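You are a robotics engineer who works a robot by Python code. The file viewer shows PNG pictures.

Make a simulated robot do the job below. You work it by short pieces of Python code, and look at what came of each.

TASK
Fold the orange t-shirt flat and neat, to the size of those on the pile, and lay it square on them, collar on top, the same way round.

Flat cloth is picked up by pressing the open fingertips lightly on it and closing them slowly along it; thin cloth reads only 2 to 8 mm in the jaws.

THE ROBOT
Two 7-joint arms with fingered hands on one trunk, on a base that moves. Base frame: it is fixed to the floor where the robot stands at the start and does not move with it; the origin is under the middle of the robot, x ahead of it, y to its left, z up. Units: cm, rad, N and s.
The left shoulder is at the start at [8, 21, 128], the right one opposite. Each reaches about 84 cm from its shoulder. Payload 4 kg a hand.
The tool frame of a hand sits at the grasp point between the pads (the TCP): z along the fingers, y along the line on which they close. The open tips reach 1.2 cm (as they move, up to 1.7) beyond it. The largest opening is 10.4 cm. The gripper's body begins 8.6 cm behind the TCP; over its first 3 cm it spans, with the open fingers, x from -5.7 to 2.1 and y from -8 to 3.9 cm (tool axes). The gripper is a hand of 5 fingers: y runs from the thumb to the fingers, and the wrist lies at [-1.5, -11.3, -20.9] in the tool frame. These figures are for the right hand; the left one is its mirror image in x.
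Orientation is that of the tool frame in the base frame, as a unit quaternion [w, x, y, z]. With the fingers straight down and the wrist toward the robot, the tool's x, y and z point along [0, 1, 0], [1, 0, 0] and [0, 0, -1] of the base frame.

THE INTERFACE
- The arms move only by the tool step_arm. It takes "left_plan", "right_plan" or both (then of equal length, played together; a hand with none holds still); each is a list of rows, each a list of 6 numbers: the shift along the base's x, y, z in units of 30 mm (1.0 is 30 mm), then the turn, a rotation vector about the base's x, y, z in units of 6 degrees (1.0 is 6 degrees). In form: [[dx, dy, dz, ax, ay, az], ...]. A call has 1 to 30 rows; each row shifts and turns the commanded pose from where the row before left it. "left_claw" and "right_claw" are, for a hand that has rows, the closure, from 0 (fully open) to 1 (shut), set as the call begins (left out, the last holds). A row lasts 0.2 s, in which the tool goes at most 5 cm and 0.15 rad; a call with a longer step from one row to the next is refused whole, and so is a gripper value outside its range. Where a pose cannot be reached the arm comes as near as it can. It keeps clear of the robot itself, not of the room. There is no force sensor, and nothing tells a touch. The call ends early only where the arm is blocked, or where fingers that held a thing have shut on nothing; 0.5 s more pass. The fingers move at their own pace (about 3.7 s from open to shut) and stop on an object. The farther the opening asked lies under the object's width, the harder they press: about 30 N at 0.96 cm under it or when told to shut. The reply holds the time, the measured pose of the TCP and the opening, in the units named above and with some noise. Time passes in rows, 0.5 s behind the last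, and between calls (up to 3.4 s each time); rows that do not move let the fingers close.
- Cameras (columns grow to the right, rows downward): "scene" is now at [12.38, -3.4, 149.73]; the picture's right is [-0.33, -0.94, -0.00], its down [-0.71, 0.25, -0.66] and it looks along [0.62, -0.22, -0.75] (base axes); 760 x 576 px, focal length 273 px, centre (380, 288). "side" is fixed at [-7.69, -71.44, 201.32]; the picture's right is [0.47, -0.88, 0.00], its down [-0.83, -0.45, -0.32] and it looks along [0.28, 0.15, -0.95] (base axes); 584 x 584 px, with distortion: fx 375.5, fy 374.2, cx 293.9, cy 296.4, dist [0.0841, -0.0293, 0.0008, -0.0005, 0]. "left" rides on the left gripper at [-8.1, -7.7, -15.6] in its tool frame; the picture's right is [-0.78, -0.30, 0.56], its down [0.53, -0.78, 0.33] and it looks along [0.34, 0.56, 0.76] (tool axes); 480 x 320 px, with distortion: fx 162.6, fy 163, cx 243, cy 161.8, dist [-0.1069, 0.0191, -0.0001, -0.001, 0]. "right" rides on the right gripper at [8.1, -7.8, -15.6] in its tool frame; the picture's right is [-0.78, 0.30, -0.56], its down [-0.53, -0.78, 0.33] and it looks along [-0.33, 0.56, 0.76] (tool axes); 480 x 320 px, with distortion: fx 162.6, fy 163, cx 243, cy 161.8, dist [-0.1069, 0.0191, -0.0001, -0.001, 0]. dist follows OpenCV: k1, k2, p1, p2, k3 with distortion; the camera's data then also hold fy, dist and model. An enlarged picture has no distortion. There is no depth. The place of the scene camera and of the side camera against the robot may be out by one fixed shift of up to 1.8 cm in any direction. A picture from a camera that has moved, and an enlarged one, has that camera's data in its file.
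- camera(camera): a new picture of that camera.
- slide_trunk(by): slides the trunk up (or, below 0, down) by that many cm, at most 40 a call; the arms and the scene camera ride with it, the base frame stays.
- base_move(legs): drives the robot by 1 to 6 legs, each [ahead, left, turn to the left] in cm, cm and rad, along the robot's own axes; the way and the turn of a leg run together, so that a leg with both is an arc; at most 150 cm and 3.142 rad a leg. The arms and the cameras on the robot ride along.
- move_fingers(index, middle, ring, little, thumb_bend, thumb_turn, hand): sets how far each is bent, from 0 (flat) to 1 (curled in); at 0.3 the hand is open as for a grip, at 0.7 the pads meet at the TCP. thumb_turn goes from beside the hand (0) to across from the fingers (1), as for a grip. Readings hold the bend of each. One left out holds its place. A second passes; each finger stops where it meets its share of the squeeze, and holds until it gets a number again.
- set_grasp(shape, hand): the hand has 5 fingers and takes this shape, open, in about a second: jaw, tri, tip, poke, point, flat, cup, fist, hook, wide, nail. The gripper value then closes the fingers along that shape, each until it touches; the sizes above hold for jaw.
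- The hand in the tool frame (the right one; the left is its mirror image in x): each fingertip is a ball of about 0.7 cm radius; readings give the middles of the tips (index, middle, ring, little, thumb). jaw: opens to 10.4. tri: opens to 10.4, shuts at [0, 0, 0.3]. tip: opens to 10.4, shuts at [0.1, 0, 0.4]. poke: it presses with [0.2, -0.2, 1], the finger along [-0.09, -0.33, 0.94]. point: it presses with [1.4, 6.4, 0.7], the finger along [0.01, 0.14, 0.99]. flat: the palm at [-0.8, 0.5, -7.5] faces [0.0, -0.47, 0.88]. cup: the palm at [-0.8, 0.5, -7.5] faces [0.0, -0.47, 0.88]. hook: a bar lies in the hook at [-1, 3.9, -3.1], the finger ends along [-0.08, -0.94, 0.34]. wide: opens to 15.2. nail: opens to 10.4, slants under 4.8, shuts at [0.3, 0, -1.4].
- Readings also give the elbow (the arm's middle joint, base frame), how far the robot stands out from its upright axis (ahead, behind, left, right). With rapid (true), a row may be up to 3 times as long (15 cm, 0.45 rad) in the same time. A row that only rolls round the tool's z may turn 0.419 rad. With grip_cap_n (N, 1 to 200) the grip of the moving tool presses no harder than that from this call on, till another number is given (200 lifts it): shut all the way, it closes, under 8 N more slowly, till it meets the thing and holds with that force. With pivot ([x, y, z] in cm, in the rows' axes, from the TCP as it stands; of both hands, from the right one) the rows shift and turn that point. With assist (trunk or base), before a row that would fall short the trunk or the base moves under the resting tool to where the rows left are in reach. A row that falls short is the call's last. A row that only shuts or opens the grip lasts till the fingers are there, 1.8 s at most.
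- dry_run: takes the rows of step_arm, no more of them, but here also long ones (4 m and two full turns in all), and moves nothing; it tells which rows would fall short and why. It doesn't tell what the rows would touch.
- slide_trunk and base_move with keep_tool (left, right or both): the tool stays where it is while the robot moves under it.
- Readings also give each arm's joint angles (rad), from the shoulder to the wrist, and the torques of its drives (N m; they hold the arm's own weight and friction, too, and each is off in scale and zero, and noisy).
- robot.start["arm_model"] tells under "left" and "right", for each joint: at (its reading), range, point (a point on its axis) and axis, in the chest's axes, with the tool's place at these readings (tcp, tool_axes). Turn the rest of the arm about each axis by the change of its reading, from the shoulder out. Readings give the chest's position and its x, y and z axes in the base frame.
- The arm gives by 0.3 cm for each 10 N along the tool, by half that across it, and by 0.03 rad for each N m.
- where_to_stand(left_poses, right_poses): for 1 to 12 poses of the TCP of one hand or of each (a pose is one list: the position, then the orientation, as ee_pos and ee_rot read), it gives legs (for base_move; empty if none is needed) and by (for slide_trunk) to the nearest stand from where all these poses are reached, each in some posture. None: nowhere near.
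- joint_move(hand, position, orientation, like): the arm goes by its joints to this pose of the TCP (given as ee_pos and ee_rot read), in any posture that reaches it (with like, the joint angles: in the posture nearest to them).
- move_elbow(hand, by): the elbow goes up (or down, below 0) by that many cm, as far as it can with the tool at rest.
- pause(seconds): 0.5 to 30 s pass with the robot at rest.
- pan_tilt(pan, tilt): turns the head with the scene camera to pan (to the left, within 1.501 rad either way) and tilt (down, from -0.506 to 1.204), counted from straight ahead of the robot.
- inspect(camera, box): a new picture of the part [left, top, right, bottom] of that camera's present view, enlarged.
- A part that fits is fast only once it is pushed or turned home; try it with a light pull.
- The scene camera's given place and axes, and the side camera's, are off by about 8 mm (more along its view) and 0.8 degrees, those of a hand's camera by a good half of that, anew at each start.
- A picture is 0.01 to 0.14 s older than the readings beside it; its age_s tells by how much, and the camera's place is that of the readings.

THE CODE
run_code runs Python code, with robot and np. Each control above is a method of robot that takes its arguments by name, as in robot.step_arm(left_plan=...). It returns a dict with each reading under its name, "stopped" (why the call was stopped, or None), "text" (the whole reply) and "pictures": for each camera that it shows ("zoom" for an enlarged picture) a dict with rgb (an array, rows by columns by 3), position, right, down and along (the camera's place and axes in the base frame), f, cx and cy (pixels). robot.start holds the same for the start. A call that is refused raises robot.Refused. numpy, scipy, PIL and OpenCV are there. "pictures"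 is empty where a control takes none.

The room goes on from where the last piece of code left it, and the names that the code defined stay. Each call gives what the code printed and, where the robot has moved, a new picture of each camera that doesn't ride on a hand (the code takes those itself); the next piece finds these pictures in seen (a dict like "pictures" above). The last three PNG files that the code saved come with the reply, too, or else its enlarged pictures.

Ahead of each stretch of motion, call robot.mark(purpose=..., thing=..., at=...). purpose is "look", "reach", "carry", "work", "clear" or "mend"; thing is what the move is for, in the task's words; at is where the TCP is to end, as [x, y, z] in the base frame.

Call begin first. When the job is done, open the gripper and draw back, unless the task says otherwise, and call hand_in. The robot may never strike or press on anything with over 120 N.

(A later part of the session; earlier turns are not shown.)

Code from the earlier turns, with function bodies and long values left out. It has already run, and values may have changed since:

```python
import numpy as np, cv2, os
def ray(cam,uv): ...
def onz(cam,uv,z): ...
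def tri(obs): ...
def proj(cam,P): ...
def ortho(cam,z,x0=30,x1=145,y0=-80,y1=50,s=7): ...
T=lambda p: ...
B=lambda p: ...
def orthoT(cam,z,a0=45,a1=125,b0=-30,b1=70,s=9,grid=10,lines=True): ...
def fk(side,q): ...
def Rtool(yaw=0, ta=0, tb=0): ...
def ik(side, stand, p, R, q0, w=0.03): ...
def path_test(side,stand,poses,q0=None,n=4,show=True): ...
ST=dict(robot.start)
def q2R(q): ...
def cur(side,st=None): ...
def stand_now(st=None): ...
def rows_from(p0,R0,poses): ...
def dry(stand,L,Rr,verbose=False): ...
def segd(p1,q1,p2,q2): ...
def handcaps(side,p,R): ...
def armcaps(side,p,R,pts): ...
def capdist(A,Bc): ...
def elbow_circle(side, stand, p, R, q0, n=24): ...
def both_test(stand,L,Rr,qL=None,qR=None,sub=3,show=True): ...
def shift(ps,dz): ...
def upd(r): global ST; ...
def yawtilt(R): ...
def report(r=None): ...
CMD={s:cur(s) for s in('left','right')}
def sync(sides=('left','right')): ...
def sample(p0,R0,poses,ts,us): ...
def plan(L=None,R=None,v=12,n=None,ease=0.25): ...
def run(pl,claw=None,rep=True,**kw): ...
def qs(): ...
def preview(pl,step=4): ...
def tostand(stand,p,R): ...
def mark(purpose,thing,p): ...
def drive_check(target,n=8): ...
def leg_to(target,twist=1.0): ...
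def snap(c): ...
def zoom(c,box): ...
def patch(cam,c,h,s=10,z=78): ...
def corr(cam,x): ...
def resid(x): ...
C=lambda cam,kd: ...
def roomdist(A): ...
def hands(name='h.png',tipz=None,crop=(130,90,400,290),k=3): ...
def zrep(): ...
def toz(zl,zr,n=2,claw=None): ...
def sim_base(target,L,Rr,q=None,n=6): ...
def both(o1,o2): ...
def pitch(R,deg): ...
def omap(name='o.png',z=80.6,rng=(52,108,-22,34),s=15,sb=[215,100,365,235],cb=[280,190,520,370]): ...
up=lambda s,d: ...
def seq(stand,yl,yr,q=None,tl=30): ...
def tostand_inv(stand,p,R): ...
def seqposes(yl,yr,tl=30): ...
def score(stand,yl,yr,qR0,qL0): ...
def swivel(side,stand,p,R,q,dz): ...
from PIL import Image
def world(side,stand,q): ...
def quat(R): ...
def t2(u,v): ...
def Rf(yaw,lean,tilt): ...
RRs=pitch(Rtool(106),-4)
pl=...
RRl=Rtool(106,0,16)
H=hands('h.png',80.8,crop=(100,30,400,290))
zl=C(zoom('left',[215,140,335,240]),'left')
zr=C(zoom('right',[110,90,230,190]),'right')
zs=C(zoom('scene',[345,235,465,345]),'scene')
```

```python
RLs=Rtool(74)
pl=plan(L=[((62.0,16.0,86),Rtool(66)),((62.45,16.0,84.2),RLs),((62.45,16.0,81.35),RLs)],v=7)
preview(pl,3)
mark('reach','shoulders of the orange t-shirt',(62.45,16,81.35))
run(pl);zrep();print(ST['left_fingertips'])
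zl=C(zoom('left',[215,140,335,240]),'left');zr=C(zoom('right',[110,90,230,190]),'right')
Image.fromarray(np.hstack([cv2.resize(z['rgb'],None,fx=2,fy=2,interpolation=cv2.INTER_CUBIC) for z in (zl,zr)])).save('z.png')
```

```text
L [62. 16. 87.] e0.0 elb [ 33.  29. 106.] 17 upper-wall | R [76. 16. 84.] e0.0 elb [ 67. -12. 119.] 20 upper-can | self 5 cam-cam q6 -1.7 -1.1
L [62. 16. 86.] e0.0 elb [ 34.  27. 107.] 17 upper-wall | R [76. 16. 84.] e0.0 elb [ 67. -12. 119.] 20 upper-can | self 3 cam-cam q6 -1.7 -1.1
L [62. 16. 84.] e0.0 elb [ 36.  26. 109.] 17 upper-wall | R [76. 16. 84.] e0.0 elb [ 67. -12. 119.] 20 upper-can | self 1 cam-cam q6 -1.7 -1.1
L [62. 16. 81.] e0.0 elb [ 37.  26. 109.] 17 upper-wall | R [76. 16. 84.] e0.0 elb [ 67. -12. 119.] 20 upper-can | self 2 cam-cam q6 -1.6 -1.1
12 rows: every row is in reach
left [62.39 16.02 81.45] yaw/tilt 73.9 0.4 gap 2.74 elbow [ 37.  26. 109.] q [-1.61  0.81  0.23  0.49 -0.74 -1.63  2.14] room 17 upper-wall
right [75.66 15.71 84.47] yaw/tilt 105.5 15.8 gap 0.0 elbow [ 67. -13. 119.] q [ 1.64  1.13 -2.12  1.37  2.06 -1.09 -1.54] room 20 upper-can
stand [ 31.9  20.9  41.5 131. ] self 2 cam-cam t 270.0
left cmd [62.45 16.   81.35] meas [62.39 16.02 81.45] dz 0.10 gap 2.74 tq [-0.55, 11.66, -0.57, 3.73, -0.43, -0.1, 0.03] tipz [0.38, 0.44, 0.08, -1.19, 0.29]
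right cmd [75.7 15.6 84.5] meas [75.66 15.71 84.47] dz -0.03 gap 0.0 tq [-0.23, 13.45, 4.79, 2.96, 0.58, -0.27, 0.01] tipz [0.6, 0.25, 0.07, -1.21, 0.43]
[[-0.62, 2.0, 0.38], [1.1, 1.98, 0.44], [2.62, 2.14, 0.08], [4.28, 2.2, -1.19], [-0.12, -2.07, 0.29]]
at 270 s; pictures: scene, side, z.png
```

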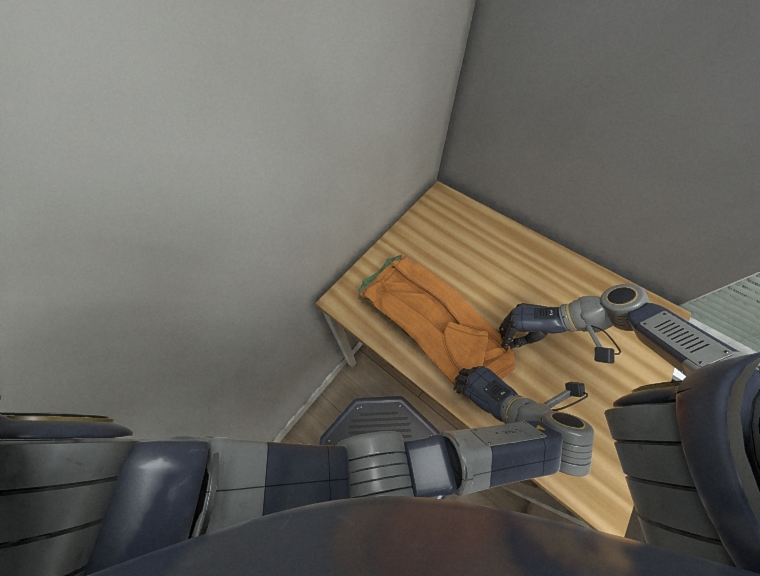

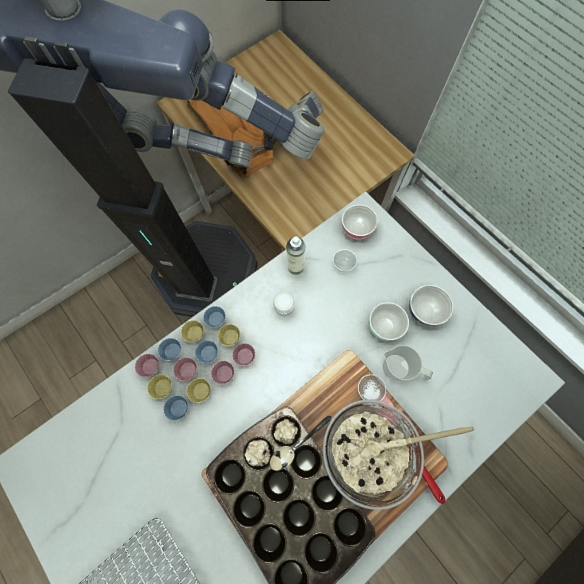

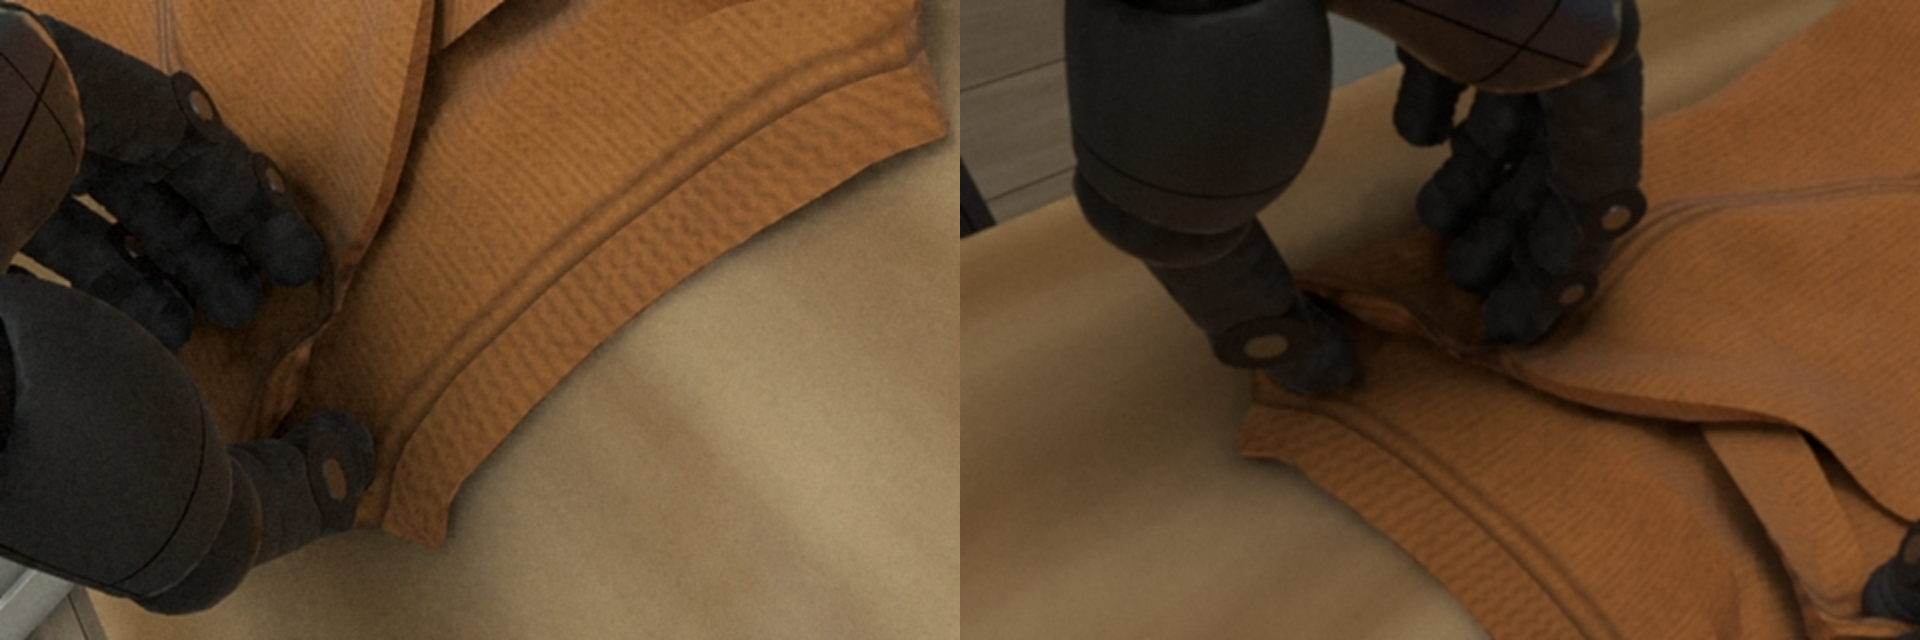

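```python
mark('work','shoulders of the orange t-shirt',(62.65,16.7,81.25))
run(plan(L=[((62.62,16.6,81.25),RLs)],n=5,ease=0),claw=1.0,rep=False)
run({'left':[CMD['left']]*2},rep=False);zrep();print(ST['left_fingertips'])
zr0=C(zoom('right',[110,90,230,190]),'right')
RLf=Rtool(72,0,-8);RRf=Rtool(104,0,14)
run(plan(L=[((62.6,16.8,83),Rtool(73,0,-4)),((62.6,17.3,85),RLf),((62.7,18.5,88),RLf)],R=[((75.7,15.6,84.6),RRl),((75.8,16,85.2),RRl),((76,17.2,88),RRf)],v=6));print(ST['left_fingertips'],ST['right_fingertips'])
H=hands('h.png',crop=(90,30,400,320))
zs=C(zoom('scene',[345,235,565,425]),'scene');Image.fromarray(zs['rgb']).save('z2.png')
zl=C(zoom('left',[215,140,335,240]),'left');zr=C(zoom('right',[110,70,230,170]),'right')
Image.fromarray(np.hstack([cv2.resize(z['rgb'],None,fx=1.33,fy=1.33,interpolation=cv2.INTER_CUBIC) for z in (zr0,zl,zr)])).save('z.png')
```

```text
left cmd [62.62 16.6  81.25] meas [62.72 16.5  81.52] dz 0.27 gap 0.0 tq [-0.35, 9.35, 0.11, 3.19, -0.03, -0.48, -0.09] tipz [0.44, 0.53, -0.05, -1.17, 0.34]
right cmd [75.7 15.6 84.5] meas [75.68 15.69 84.45] dz -0.05 gap 0.0 tq [-0.21, 14.32, 4.81, 3.49, 0.55, -0.22, 0.05] tipz [0.6, 0.25, 0.07, -1.21, 0.43]
[[-0.67, 0.25, 0.44], [1.09, 0.41, 0.53], [2.8, 0.06, -0.05], [4.34, 0.22, -1.17], [0.2, -0.25, 0.34]]
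left [62.63 18.57 87.95] yaw/tilt 71.9 7.9 gap 0.0 elbow [ 33.  29. 105.] q [-1.65  0.61  0.18  0.99 -0.78 -1.78  2.  ] room 17 upper-wall
right [76.01 17.29 87.92] yaw/tilt 103.5 14.1 gap 0.0 elbow [ 67. -13. 121.] q [ 1.65  1.21 -2.1   1.51  2.05 -1.03 -1.4 ] room 20 upper-can
stand [ 31.9  20.9  41.5 131.1] self 3 cam-cam t 274.5
[[-0.75, 0.28, 0.38], [1.14, 0.55, 0.53], [2.8, 0.06, -0.05], [4.34, 0.22, -1.17], [0.23, -0.24, 0.29]] [[0.74, 0.72, 0.6], [-1.18, -0.08, 0.25], [-2.8, -0.02, 0.07], [-4.16, 0.04, -1.21], [0.19, -0.67, 0.43]]
at 275 s; pictures: scene, side, h.png, z2.png, z.png
```

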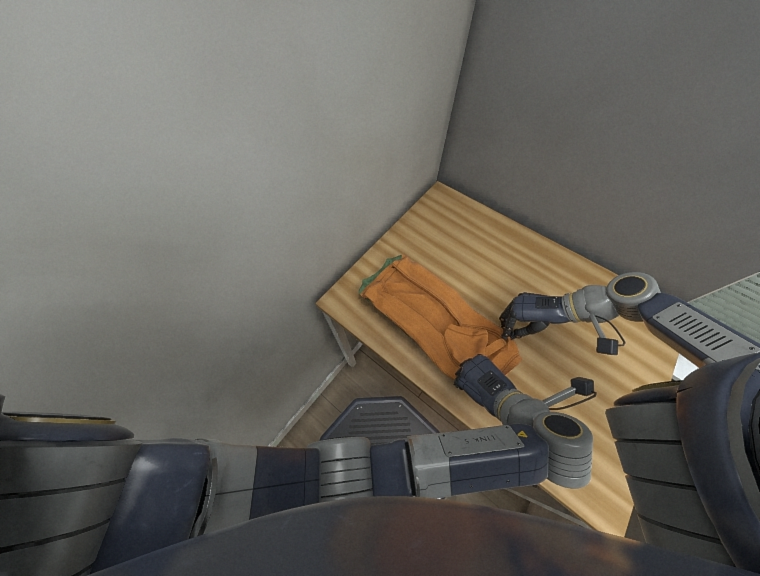

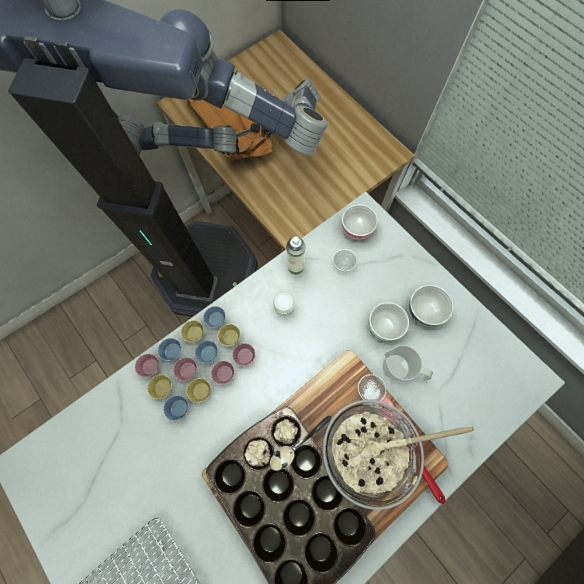

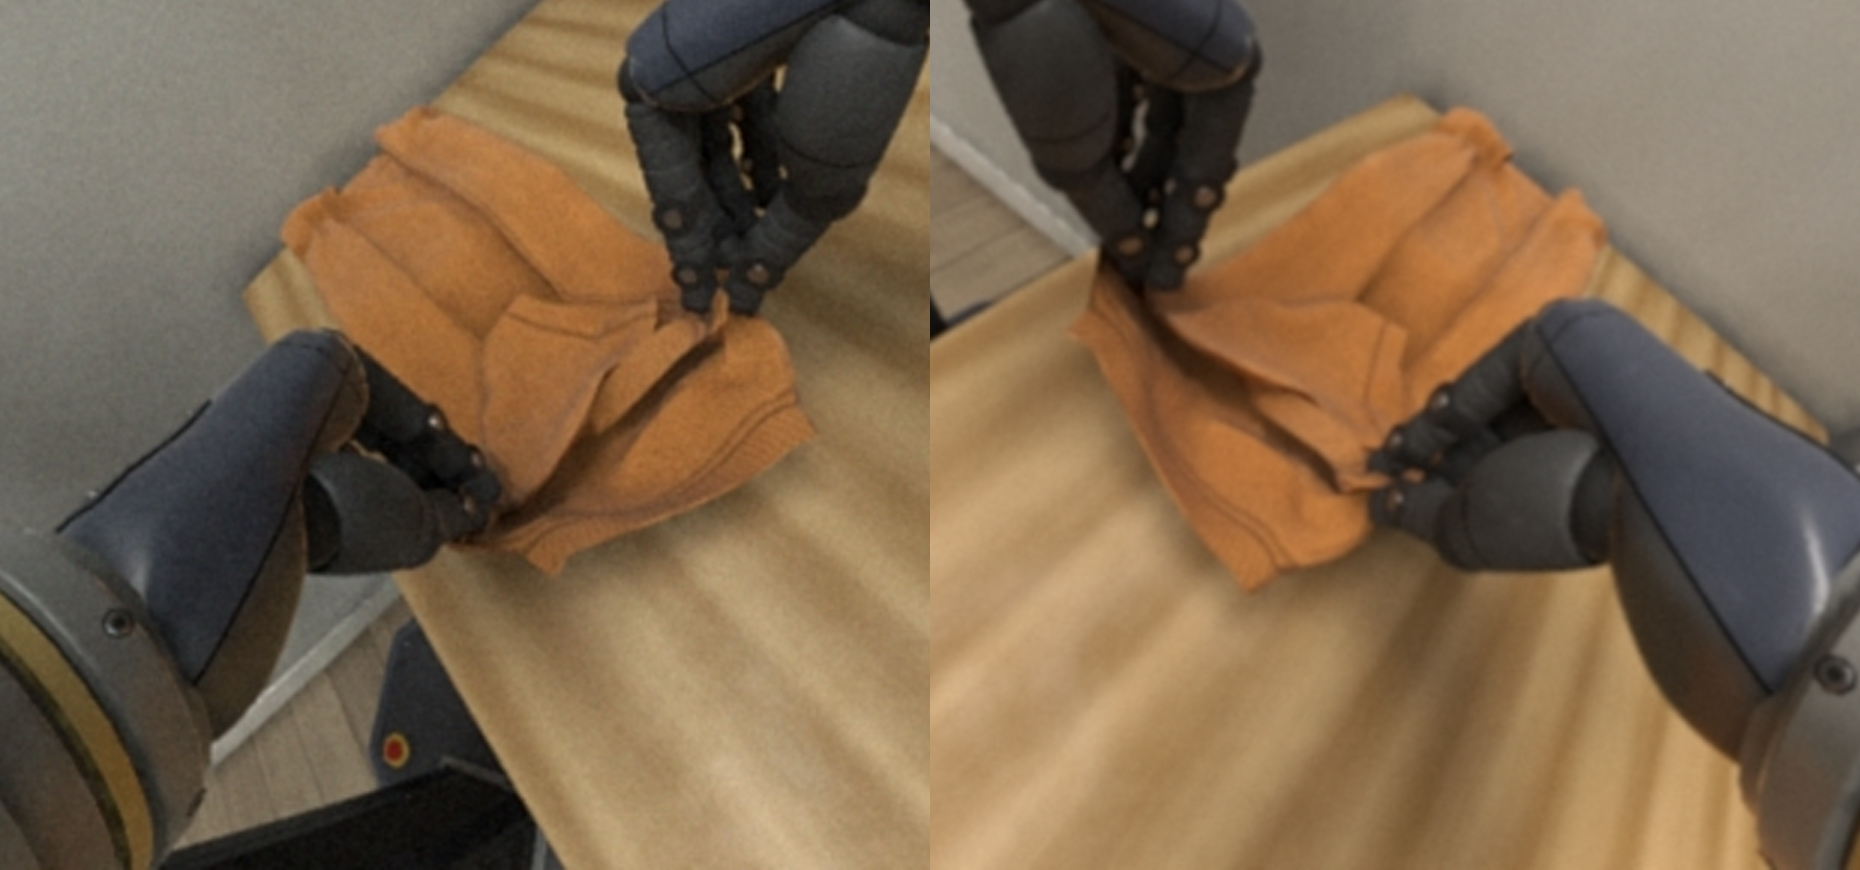

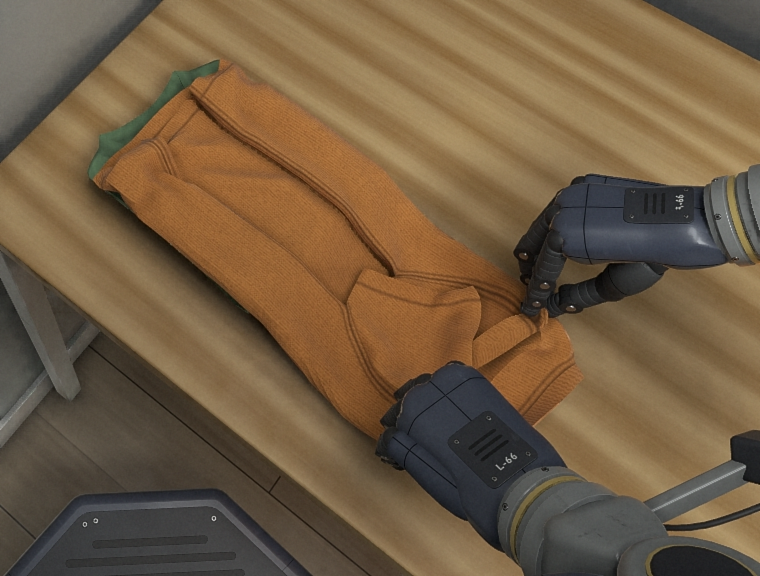

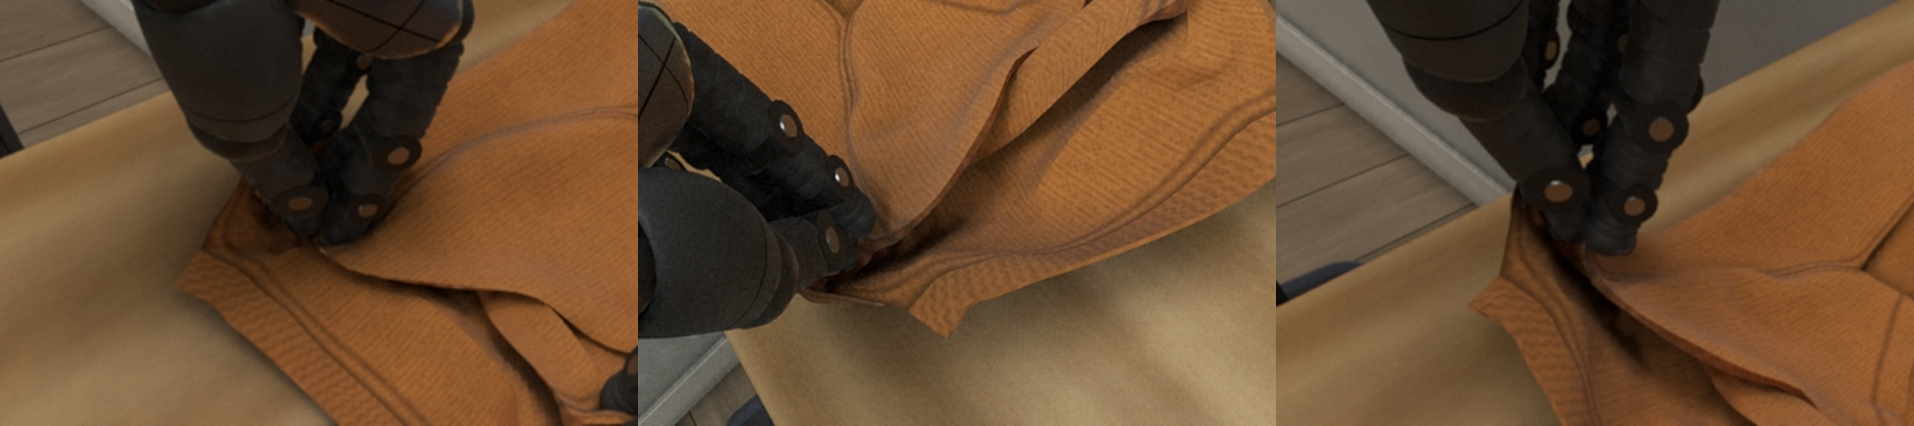

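```python
pth=[(0.5,22,94.5,3,70),(1.2,28,100.2,8,67),(1.8,34,102,13,65),(2.3,39.5,100.2,18,65)]
pl=plan(L=[((62.65+da,b+0.5,z),Rf(y,-6,t)) for da,b,z,t,y in pth],R=[((76.05+da,b-0.5,z),Rf(105,12,t)) for da,b,z,t,y in pth],v=9)
preview(pl,3)
mark('work','orange t-shirt',(65.8,51.1,87.5))
run(pl)
H=hands('h.png',crop=(40,30,440,320),k=2)
zs=C(zoom('scene',[345,205,525,385]),'scene');Image.fromarray(zs['rgb']).save('z2.png')
zw=C(zoom('side',[185,70,275,160]),'side');Image.fromarray(zw['rgb']).save('z3.png')
```

```text
L [63. 19. 89.] e0.0 elb [ 33.  29. 106.] 17 upper-wall | R [76. 18. 89.] e0.0 elb [ 68. -13. 122.] 21 upper-can | self 2 cam-cam q6 -1.8 -1.0
L [63. 21. 93.] e0.0 elb [ 33.  30. 105.] 17 upper-wall | R [76. 20. 93.] e0.0 elb [ 70. -13. 125.] 24 upper-can | self 2 cam-cam q6 -1.9 -1.0
L [63. 25. 97.] e0.0 elb [ 33.  31. 105.] 17 upper-wall | R [77. 24. 97.] e0.0 elb [ 73. -10. 128.] 29 upper-can | self 2 cam-cam q6 -1.9 -1.0
L [ 64.  29. 100.] e0.0 elb [ 34.  33. 104.] 17 upper-wall | R [ 77.  28. 100.] e0.0 elb [ 76.  -7. 130.] 28 fing-wall | self 3 cam-cam q6 -1.9 -1.0
L [ 64.  34. 102.] e0.0 elb [ 34.  34. 104.] 17 upper-wall | R [ 78.  33. 102.] e0.0 elb [ 79.  -1. 132.] 23 fing-wall | self 3 cam-cam q6 -1.9 -1.0
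L [ 65.  39. 101.] e0.0 elb [ 34.  36. 103.] 17 upper-wall | R [ 78.  38. 101.] e0.0 elb [ 81.   5. 132.] 18 fing-wall | self 3 cam-cam q6 -1.9 -1.1
L [ 65.  40. 100.] e0.0 elb [ 33.  36. 103.] 16 fing-wall | R [ 78.  39. 100.] e0.0 elb [ 81.   7. 131.] 17 fing-wall | self 3 cam-cam q6 -1.8 -1.1
21 rows: every row is in reach
left [ 64.86  40.05 100.14] yaw/tilt 64.3 18.7 gap 0.0 elbow [ 33.  36. 103.] q [-1.22  0.43  0.42  1.82 -0.51 -1.83  1.08] room 15 fing-wall
right [ 78.37  39.19 100.13] yaw/tilt 105.1 21.3 gap 0.0 elbow [ 82.   7. 131.] q [ 0.78  1.55 -1.87  1.39  2.07 -1.05 -0.57] room 17 fing-wall
stand [ 31.9  20.9  41.5 131. ] self 3 cam-cam t 279.0
at 280 s; pictures: scene, side, h.png, z2.png, z3.png
```

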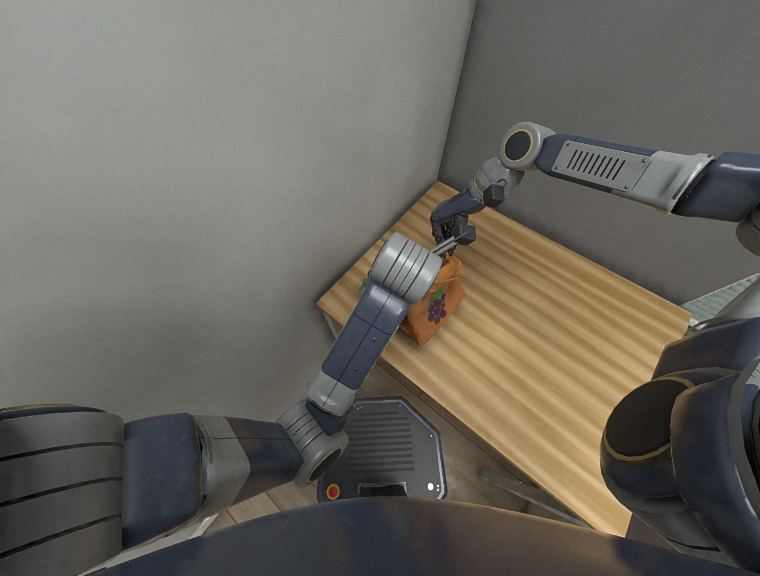

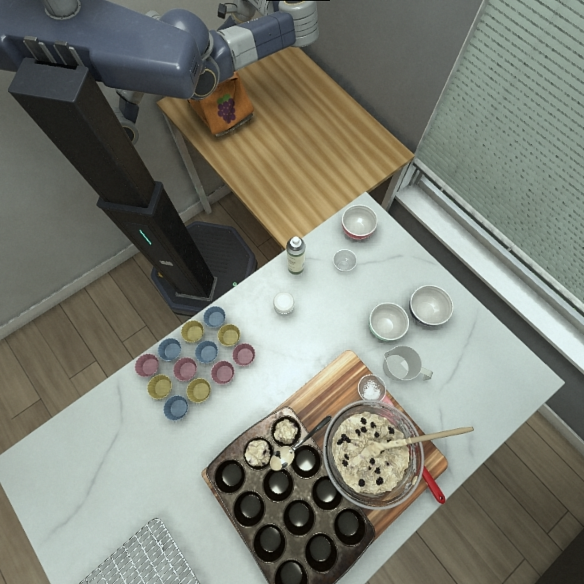

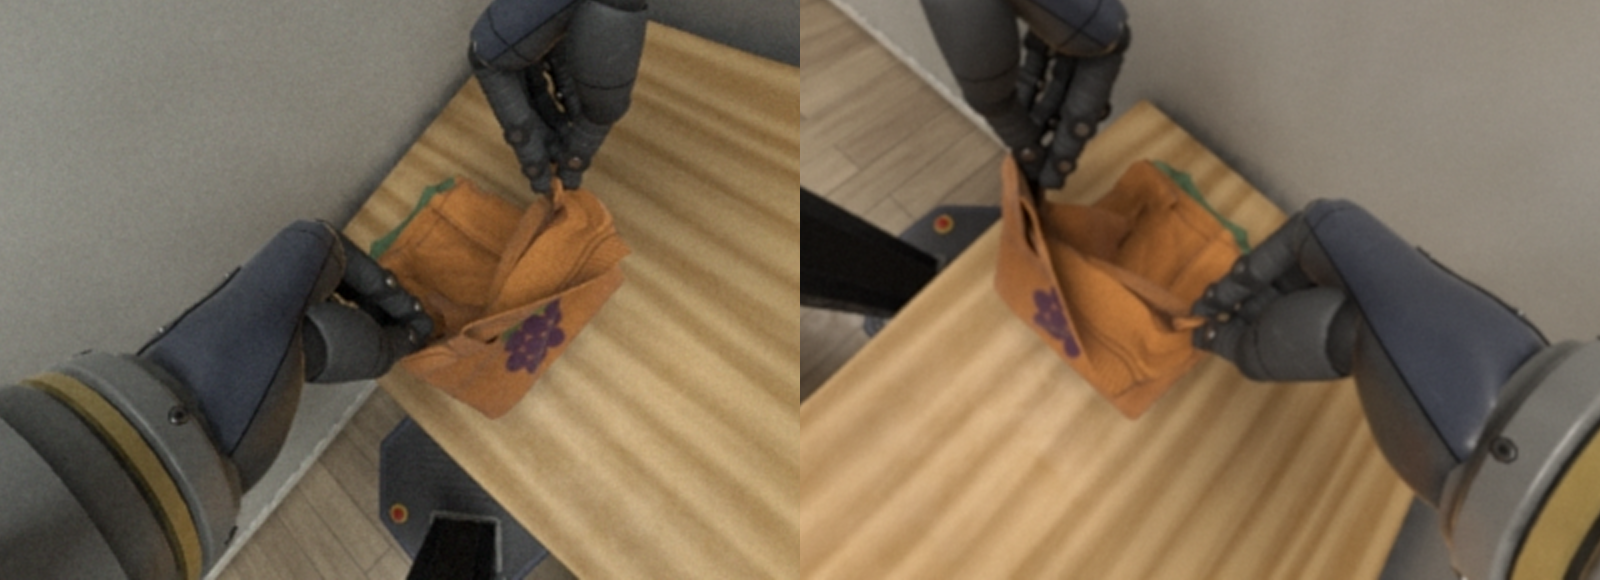

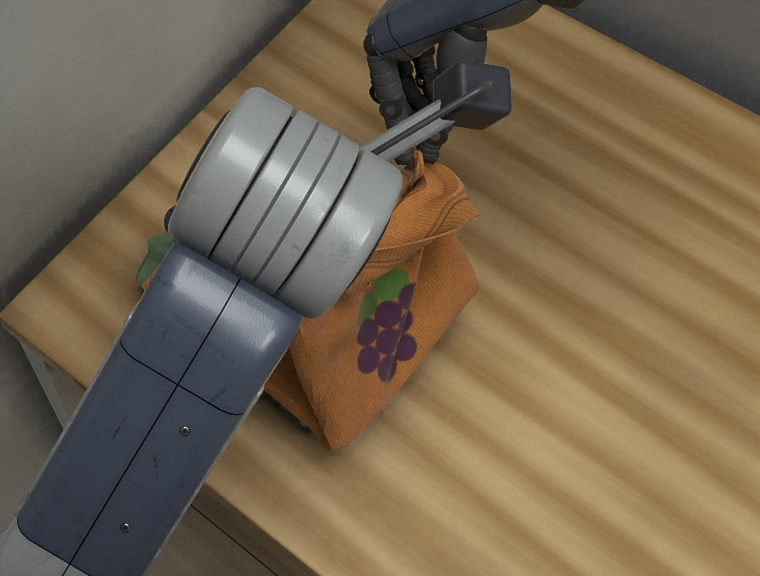

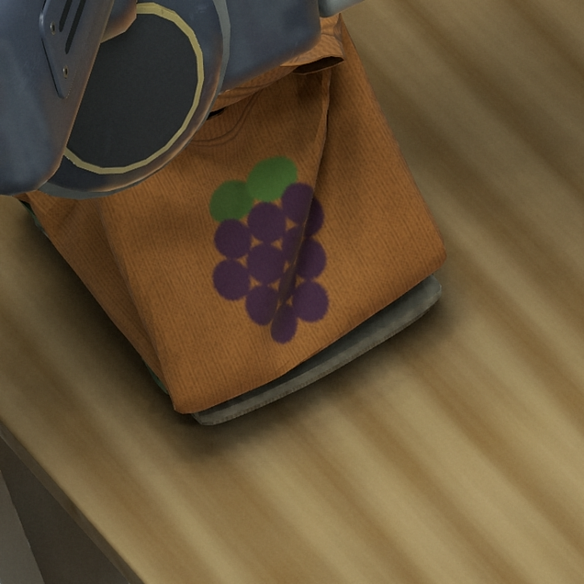

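```python
zl=C(zoom('left',[215,95,375,245]),'left');zr=C(zoom('right',[115,85,275,245]),'right')
Image.fromarray(np.hstack([cv2.resize(z['rgb'],None,fx=2,fy=2,interpolation=cv2.INTER_CUBIC) for z in (zl,zr)])).save('z.png')
for n,u,v in (('near fold',(335,450),(178,412)),('far fold',(479,290),(445,262)),('grape tip',(388,381),(283,343)),('far tip',(481,213),(344,60))):
    p,res=tri([(zs,u),(zw,v)]);print(n,T(p).round(1),np.round(res,2))
for n,u,v in (('far tip',(630/2+40,253/2+30),((1115-800)/2+40,397/2+30)),('near tip',(465/2+40,328/2+30),((1022-800)/2+40,195/2+30))):
    p,res=tri([(H['left'],u),(H['right'],v)]);print(n,T(p).round(1),np.round(res,2))
```

```text
near fold [61.3 32.2 84.8] [0.16 0.16]
far fold [79.6 30.6 85.5] [0.15 0.15]
grape tip [68.6 32.1 85.1] [0.36 0.36]
far tip [76.5 33.1 99.4] [0.16 0.16]
far tip [76.7 33.1 99.5] [0.17 0.17]
near tip [ 67.4  37.4 103.7] [0.08 0.08]
at 280 s; pictures: z.png
```

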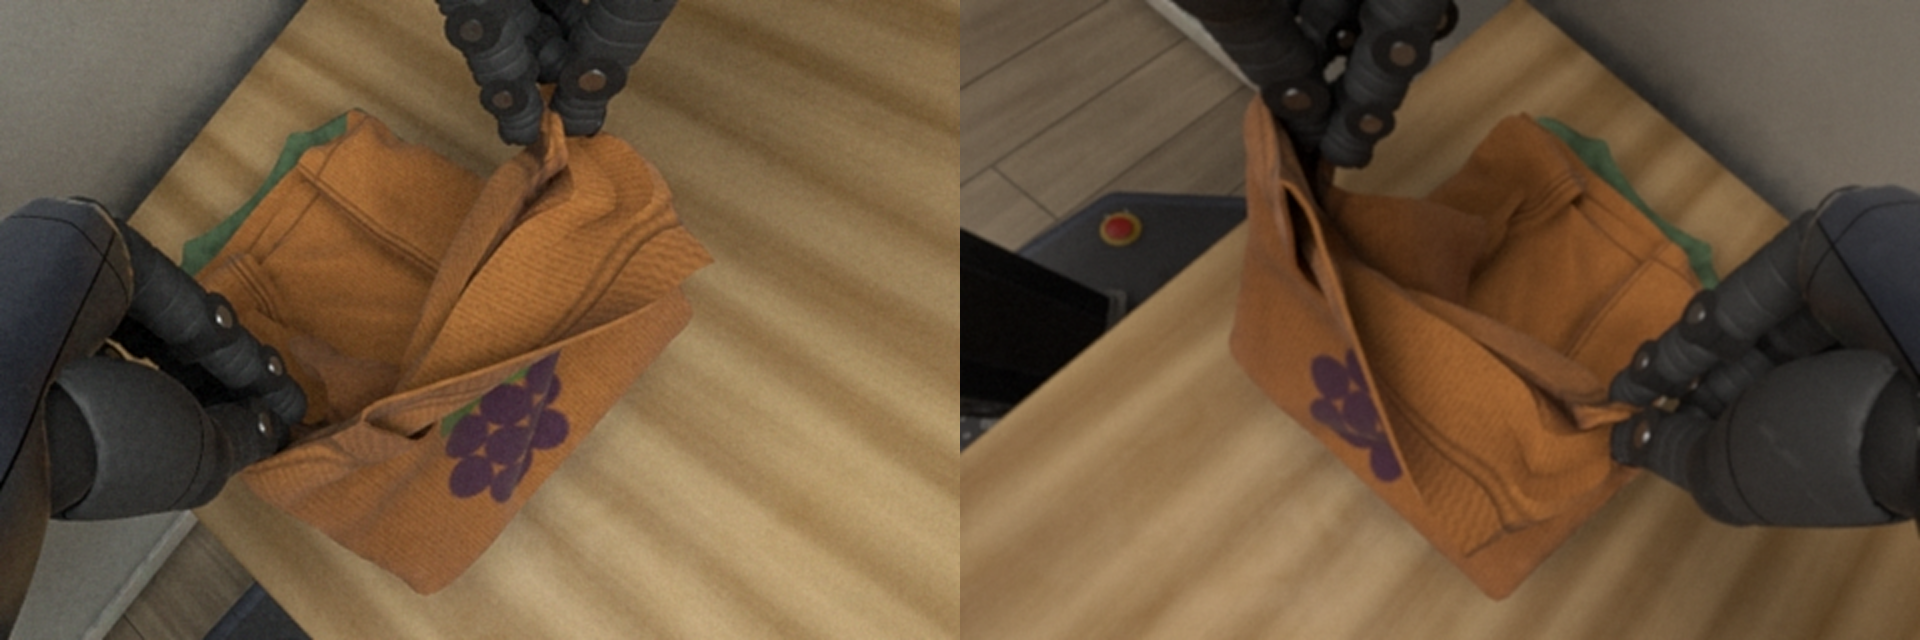

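```python
pth=[(2.7,44.5,96.3,21,65),(3.0,48.3,91.8,23,65),(3.1,49.9,89.3,24,65)]
pl=plan(L=[((62.65+da,b+0.5,z),Rf(y,-6,t)) for da,b,z,t,y in pth],R=[((76.15+da,b-0.3,z),Rf(105,12,t)) for da,b,z,t,y in pth],v=7)
preview(pl,4)
run(pl)
H=hands('h.png',crop=(40,30,440,320),k=2)
zs=C(zoom('scene',[335,215,485,365]),'scene');Image.fromarray(zs['rgb']).save('z2.png')
zl=C(zoom('left',[215,80,395,250]),'left');zr=C(zoom('right',[95,80,275,250]),'right')
Image.fromarray(np.hstack([cv2.resize(z['rgb'],None,fx=2,fy=2,interpolation=cv2.INTER_CUBIC) for z in (zl,zr)])).save('z.png')
```

```text
L [65. 42. 99.] e0.0 elb [ 33.  37. 103.] 13 fing-wall | R [79. 41. 99.] e0.0 elb [ 82.  10. 130.] 14 fing-wall | self 3 cam-cam q6 -1.8 -1.1
L [65. 46. 95.] e0.0 elb [ 32.  38. 102.] 9 fing-wall | R [79. 45. 95.] e0.0 elb [ 81.  15. 127.] 10 fing-wall | self 3 cam-cam q6 -1.6 -1.1
L [66. 50. 91.] e0.0 elb [ 31.  39. 102.] 6 fing-wall | R [79. 49. 91.] e0.0 elb [ 79.  20. 124.] 7 fing-wall | self 3 cam-cam q6 -1.5 -1.1
L [66. 50. 89.] e0.0 elb [ 31.  39. 102.] 5 fing-wall | R [79. 50. 89.] e0.0 elb [ 78.  22. 123.] 6 fing-wall | self 3 cam-cam q6 -1.4 -1.1
15 rows: every row is in reach
left [65.66 50.46 89.24] yaw/tilt 63.5 24.5 gap 0.0 elbow [ 31.  39. 102.] q [-0.97  0.29  0.59  1.6  -0.22 -1.44  0.87] room 5 fing-wall
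right [79.24 49.77 89.26] yaw/tilt 105.7 26.6 gap 0.0 elbow [ 79.  22. 124.] q [ 0.26  1.3  -1.88  0.68  2.07 -1.11 -0.71] room 6 fing-wall
stand [ 31.9  20.9  41.5 131. ] self 3 cam-cam t 283.2
at 284 s; pictures: scene, side, h.png, z2.png, z.png
```

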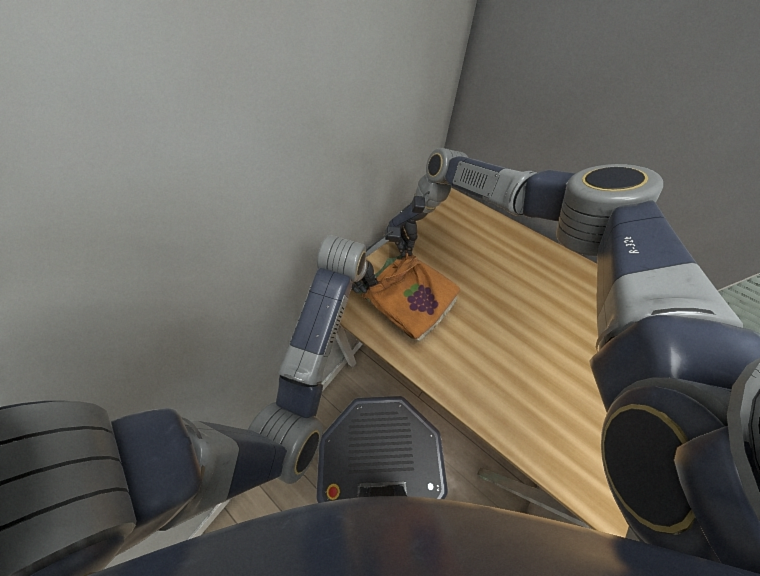

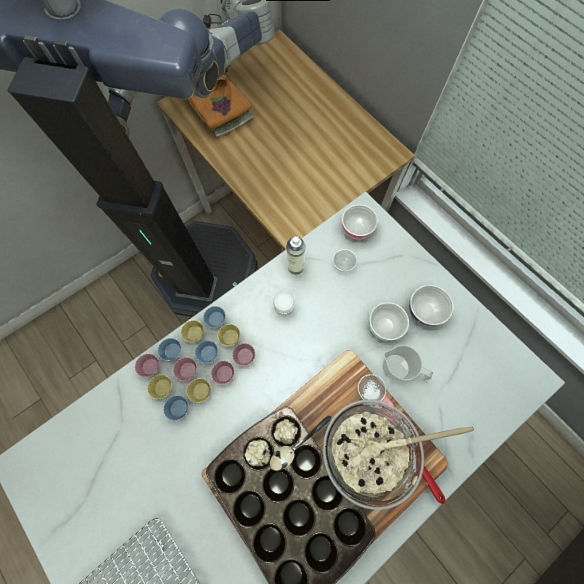

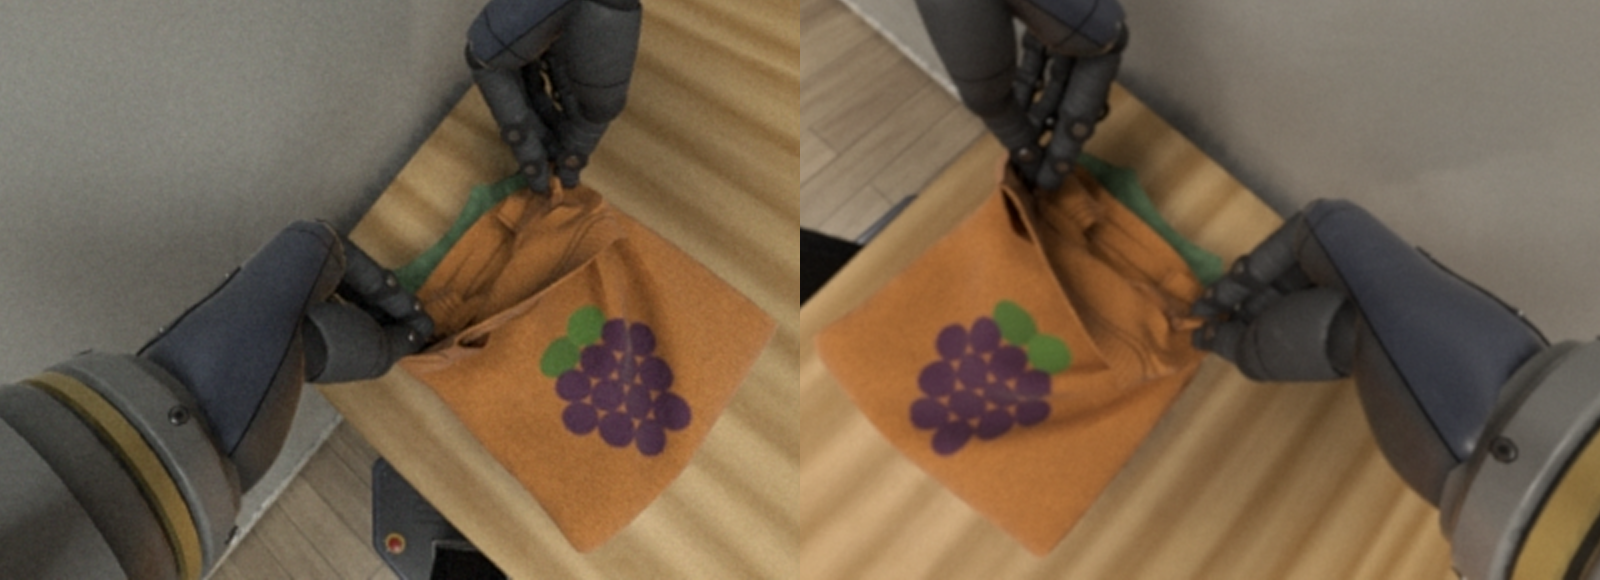

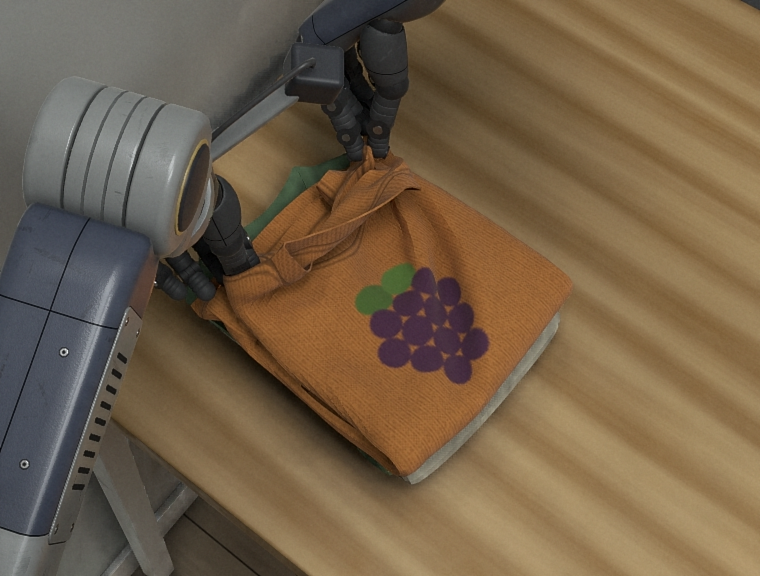

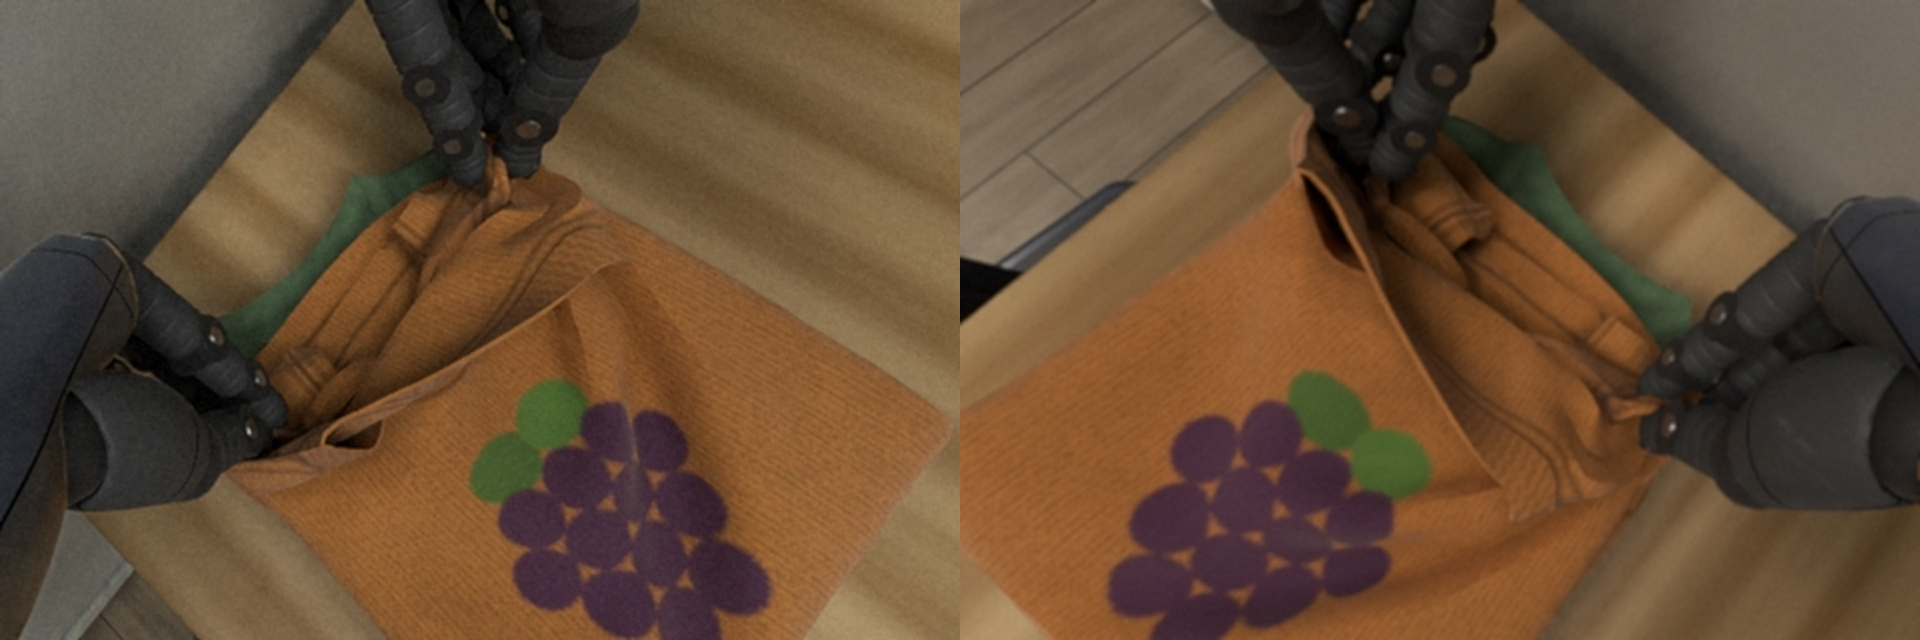

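```python
zw=C(zoom('side',[185,70,275,160]),'side');Image.fromarray(zw['rgb']).save('z3.png')
hp=lambda x,y:(x/2+40,y/2+30)
for n,u,v in (('near fold',(587,553),(816,342)),('far fold',(778,323),(1046,555)),('grape tip',(690,415),(945,452)),('grape c',(605,397),(970,372))):
    p,res=tri([(H['left'],hp(*u)),(H['right'],hp(v[0]-800,v[1]))]);print(n,T(p).round(1),np.round(res,2))
for n,u,v in (('far tip',(626,262),(1510,520)),('near tip',(325,438),(1302,170)),('near sh',(225,468),(1310,112)),('far sh',(582,190),(1655,475)),('green far tip',(353,180),(1690,298)),('leaf',(552,412),(1392,463)),('leaf2',(507,467),(1330,410)),('grape',(535,517),(1205,450))):
    p,res=tri([(zl,(u[0]/2,u[1]/2)),(zr,((v[0]-960)/2,v[1]/2))]);print(n,T(p).round(1),np.round(res,2))
Image.fromarray(np.hstack([orthoT(c,86,57,87,27,62,18,5) for c in (H['left'],H['right'],zs)])).save('o3.png')
```

```text
near fold [62.4 34.5 87.3] [0.1 0.1]
far fold [80.5 33.4 86.7] [0.03 0.03]
grape tip [72.4 35.2 87.9] [0.1 0.1]
grape c [70.2 39.  87. ] [0.23 0.23]
far tip [77.3 44.4 91.1] [0.16 0.16]
near tip [67.5 48.1 93.4] [0.1 0.1]
near sh [64.3 49.9 90.3] [0.31 0.31]
far sh [80.3 47.2 87.9] [0.54 0.54]
green far tip [77.7 55.3 82.5] [0.04 0.04]
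leaf [73.1 42.6 86.9] [0.1 0.1]
leaf2 [70.5 42.8 87.4] [0.09 0.09]
grape [69.7 41.5 90.6] [0.69 0.69]
at 288 s; pictures: z3.png, o3.png
```

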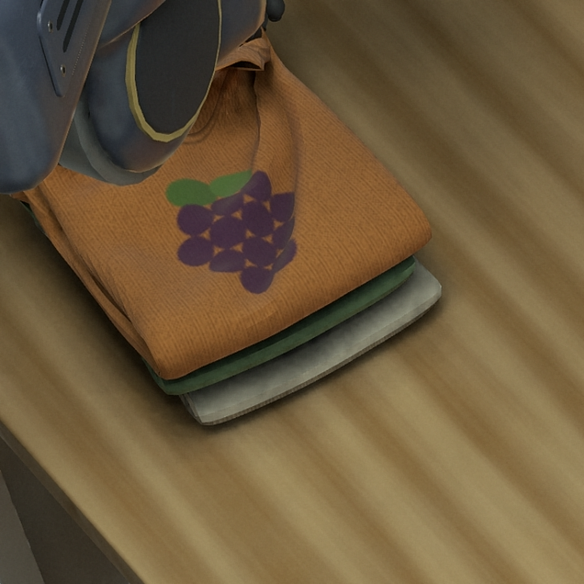

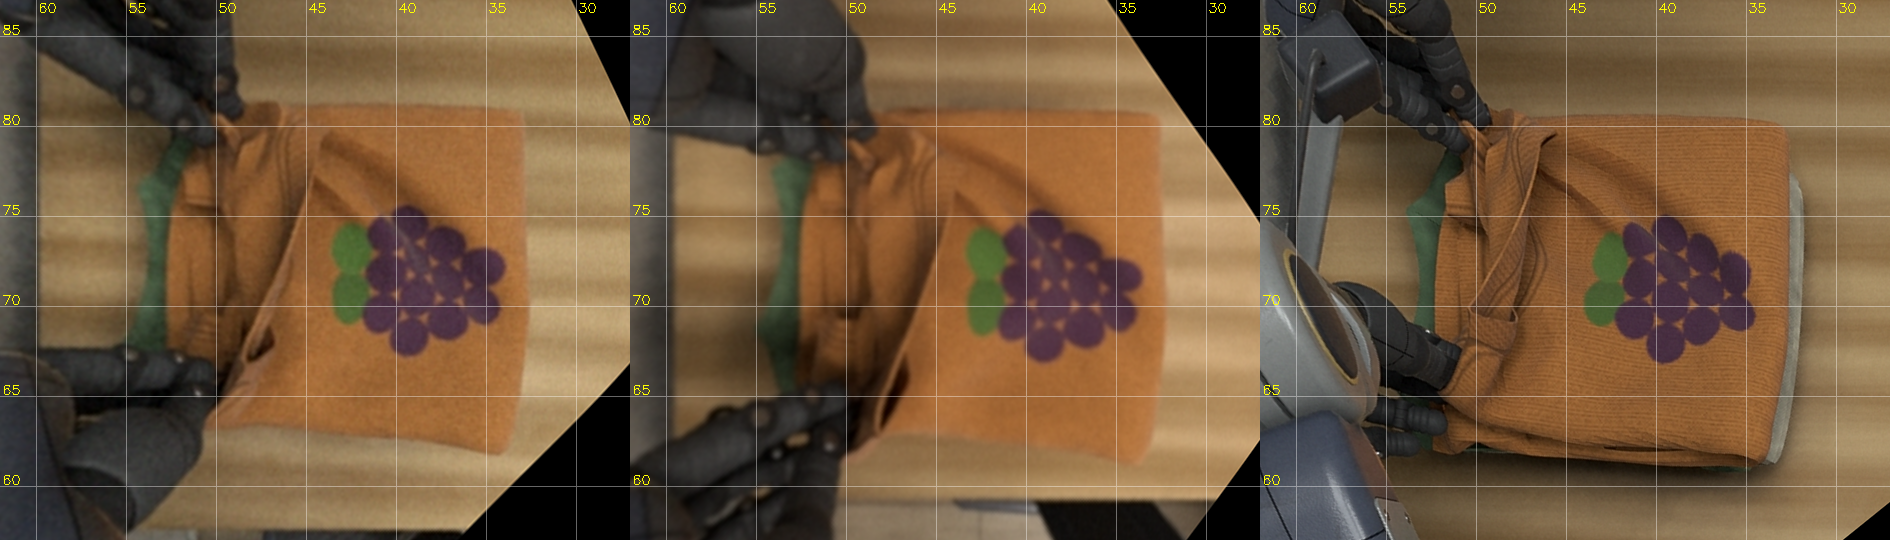

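```python
run(plan(L=[((65.75,51.0,87.9),Rf(65,-6,24))],R=[((79.35,50.4,87.8),Rf(105,12,24))],v=4),rep=False);zrep()
mark('clear','orange t-shirt',(62.5,53.5,91))
run(plan(L=[((66.0,51.8,87.9),Rf(65,-6,23))],R=[((79.2,51.2,87.8),Rf(105,12,23))],n=3,ease=0),claw=0.82,rep=False)
pl=plan(L=[((65.2,53,88.3),Rf(65,-6,17)),((63,53.6,89.5),Rf(65,-6,10)),((61.5,53.3,92),Rf(65,-4,6))],R=[((79.8,52.4,88.2),Rf(105,12,17)),((82,53,89.5),Rf(105,10,10)),((83.3,52.6,92),Rf(105,6,6))],v=8)
preview(pl,2)
run(pl)
H=hands('h.png',crop=(40,30,440,320),k=2)
zs=C(zoom('scene',[335,215,485,365]),'scene');Image.fromarray(zs['rgb']).save('z2.png')
```

```text
left cmd [65.75 51.   87.9 ] meas [65.69 51.11 87.92] dz 0.02 gap 0.0 tq [-0.42, 6.54, -0.74, 5.87, -0.24, 0.46, 0.02] tipz [0.36, 0.66, -0.05, -1.17, 0.27]
right cmd [79.35 50.4  87.8 ] meas [79.34 50.61 87.73] dz -0.07 gap 0.0 tq [-0.47, 22.14, 3.96, -0.02, 0.33, 0.2, 0.06] tipz [0.49, 0.25, 0.07, -1.21, 0.4]
L [66. 53. 88.] e0.0 elb [ 31.  39. 102.] 3 fing-wall | R [79. 52. 88.] e0.0 elb [ 77.  23. 122.] 4 fing-wall | self 3 cam-cam q6 -1.4 -1.1
L [64. 53. 89.] e0.0 elb [ 29.  40. 101.] 2 fing-wall | R [81. 53. 89.] e0.0 elb [ 78.  21. 122.] 3 fing-wall | self 6 cam-cam q6 -1.4 -1.0
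L [62. 54. 91.] e0.0 elb [ 27.  40. 101.] 3 fing-wall | R [83. 53. 91.] e0.0 elb [ 79.  19. 122.] 3 fing-wall | self 9 cam-cam q6 -1.4 -1.0
L [62. 53. 92.] e0.0 elb [ 27.  40. 101.] 3 fing-wall | R [83. 53. 92.] e0.0 elb [ 80.  18. 123.] 4 fing-wall | self 9 cam-cam q6 -1.5 -0.9
8 rows: every row is in reach
left [61.42 53.39 91.97] yaw/tilt 64.9 6.9 gap 2.08 elbow [ 27.  40. 101.] q [-1.04  0.16  0.49  1.79 -0.49 -1.49  0.92] room 3 fing-wall
right [83.35 52.74 91.93] yaw/tilt 105.1 8.8 gap 2.05 elbow [ 80.  18. 123.] q [ 0.41  1.3  -1.78  0.8   2.08 -0.92 -0.91] room 4 fing-wall
stand [ 31.9  20.9  41.5 130.9] self 9 cam-cam t 294.7
at 295 s; pictures: scene, side, h.png, z2.png
```

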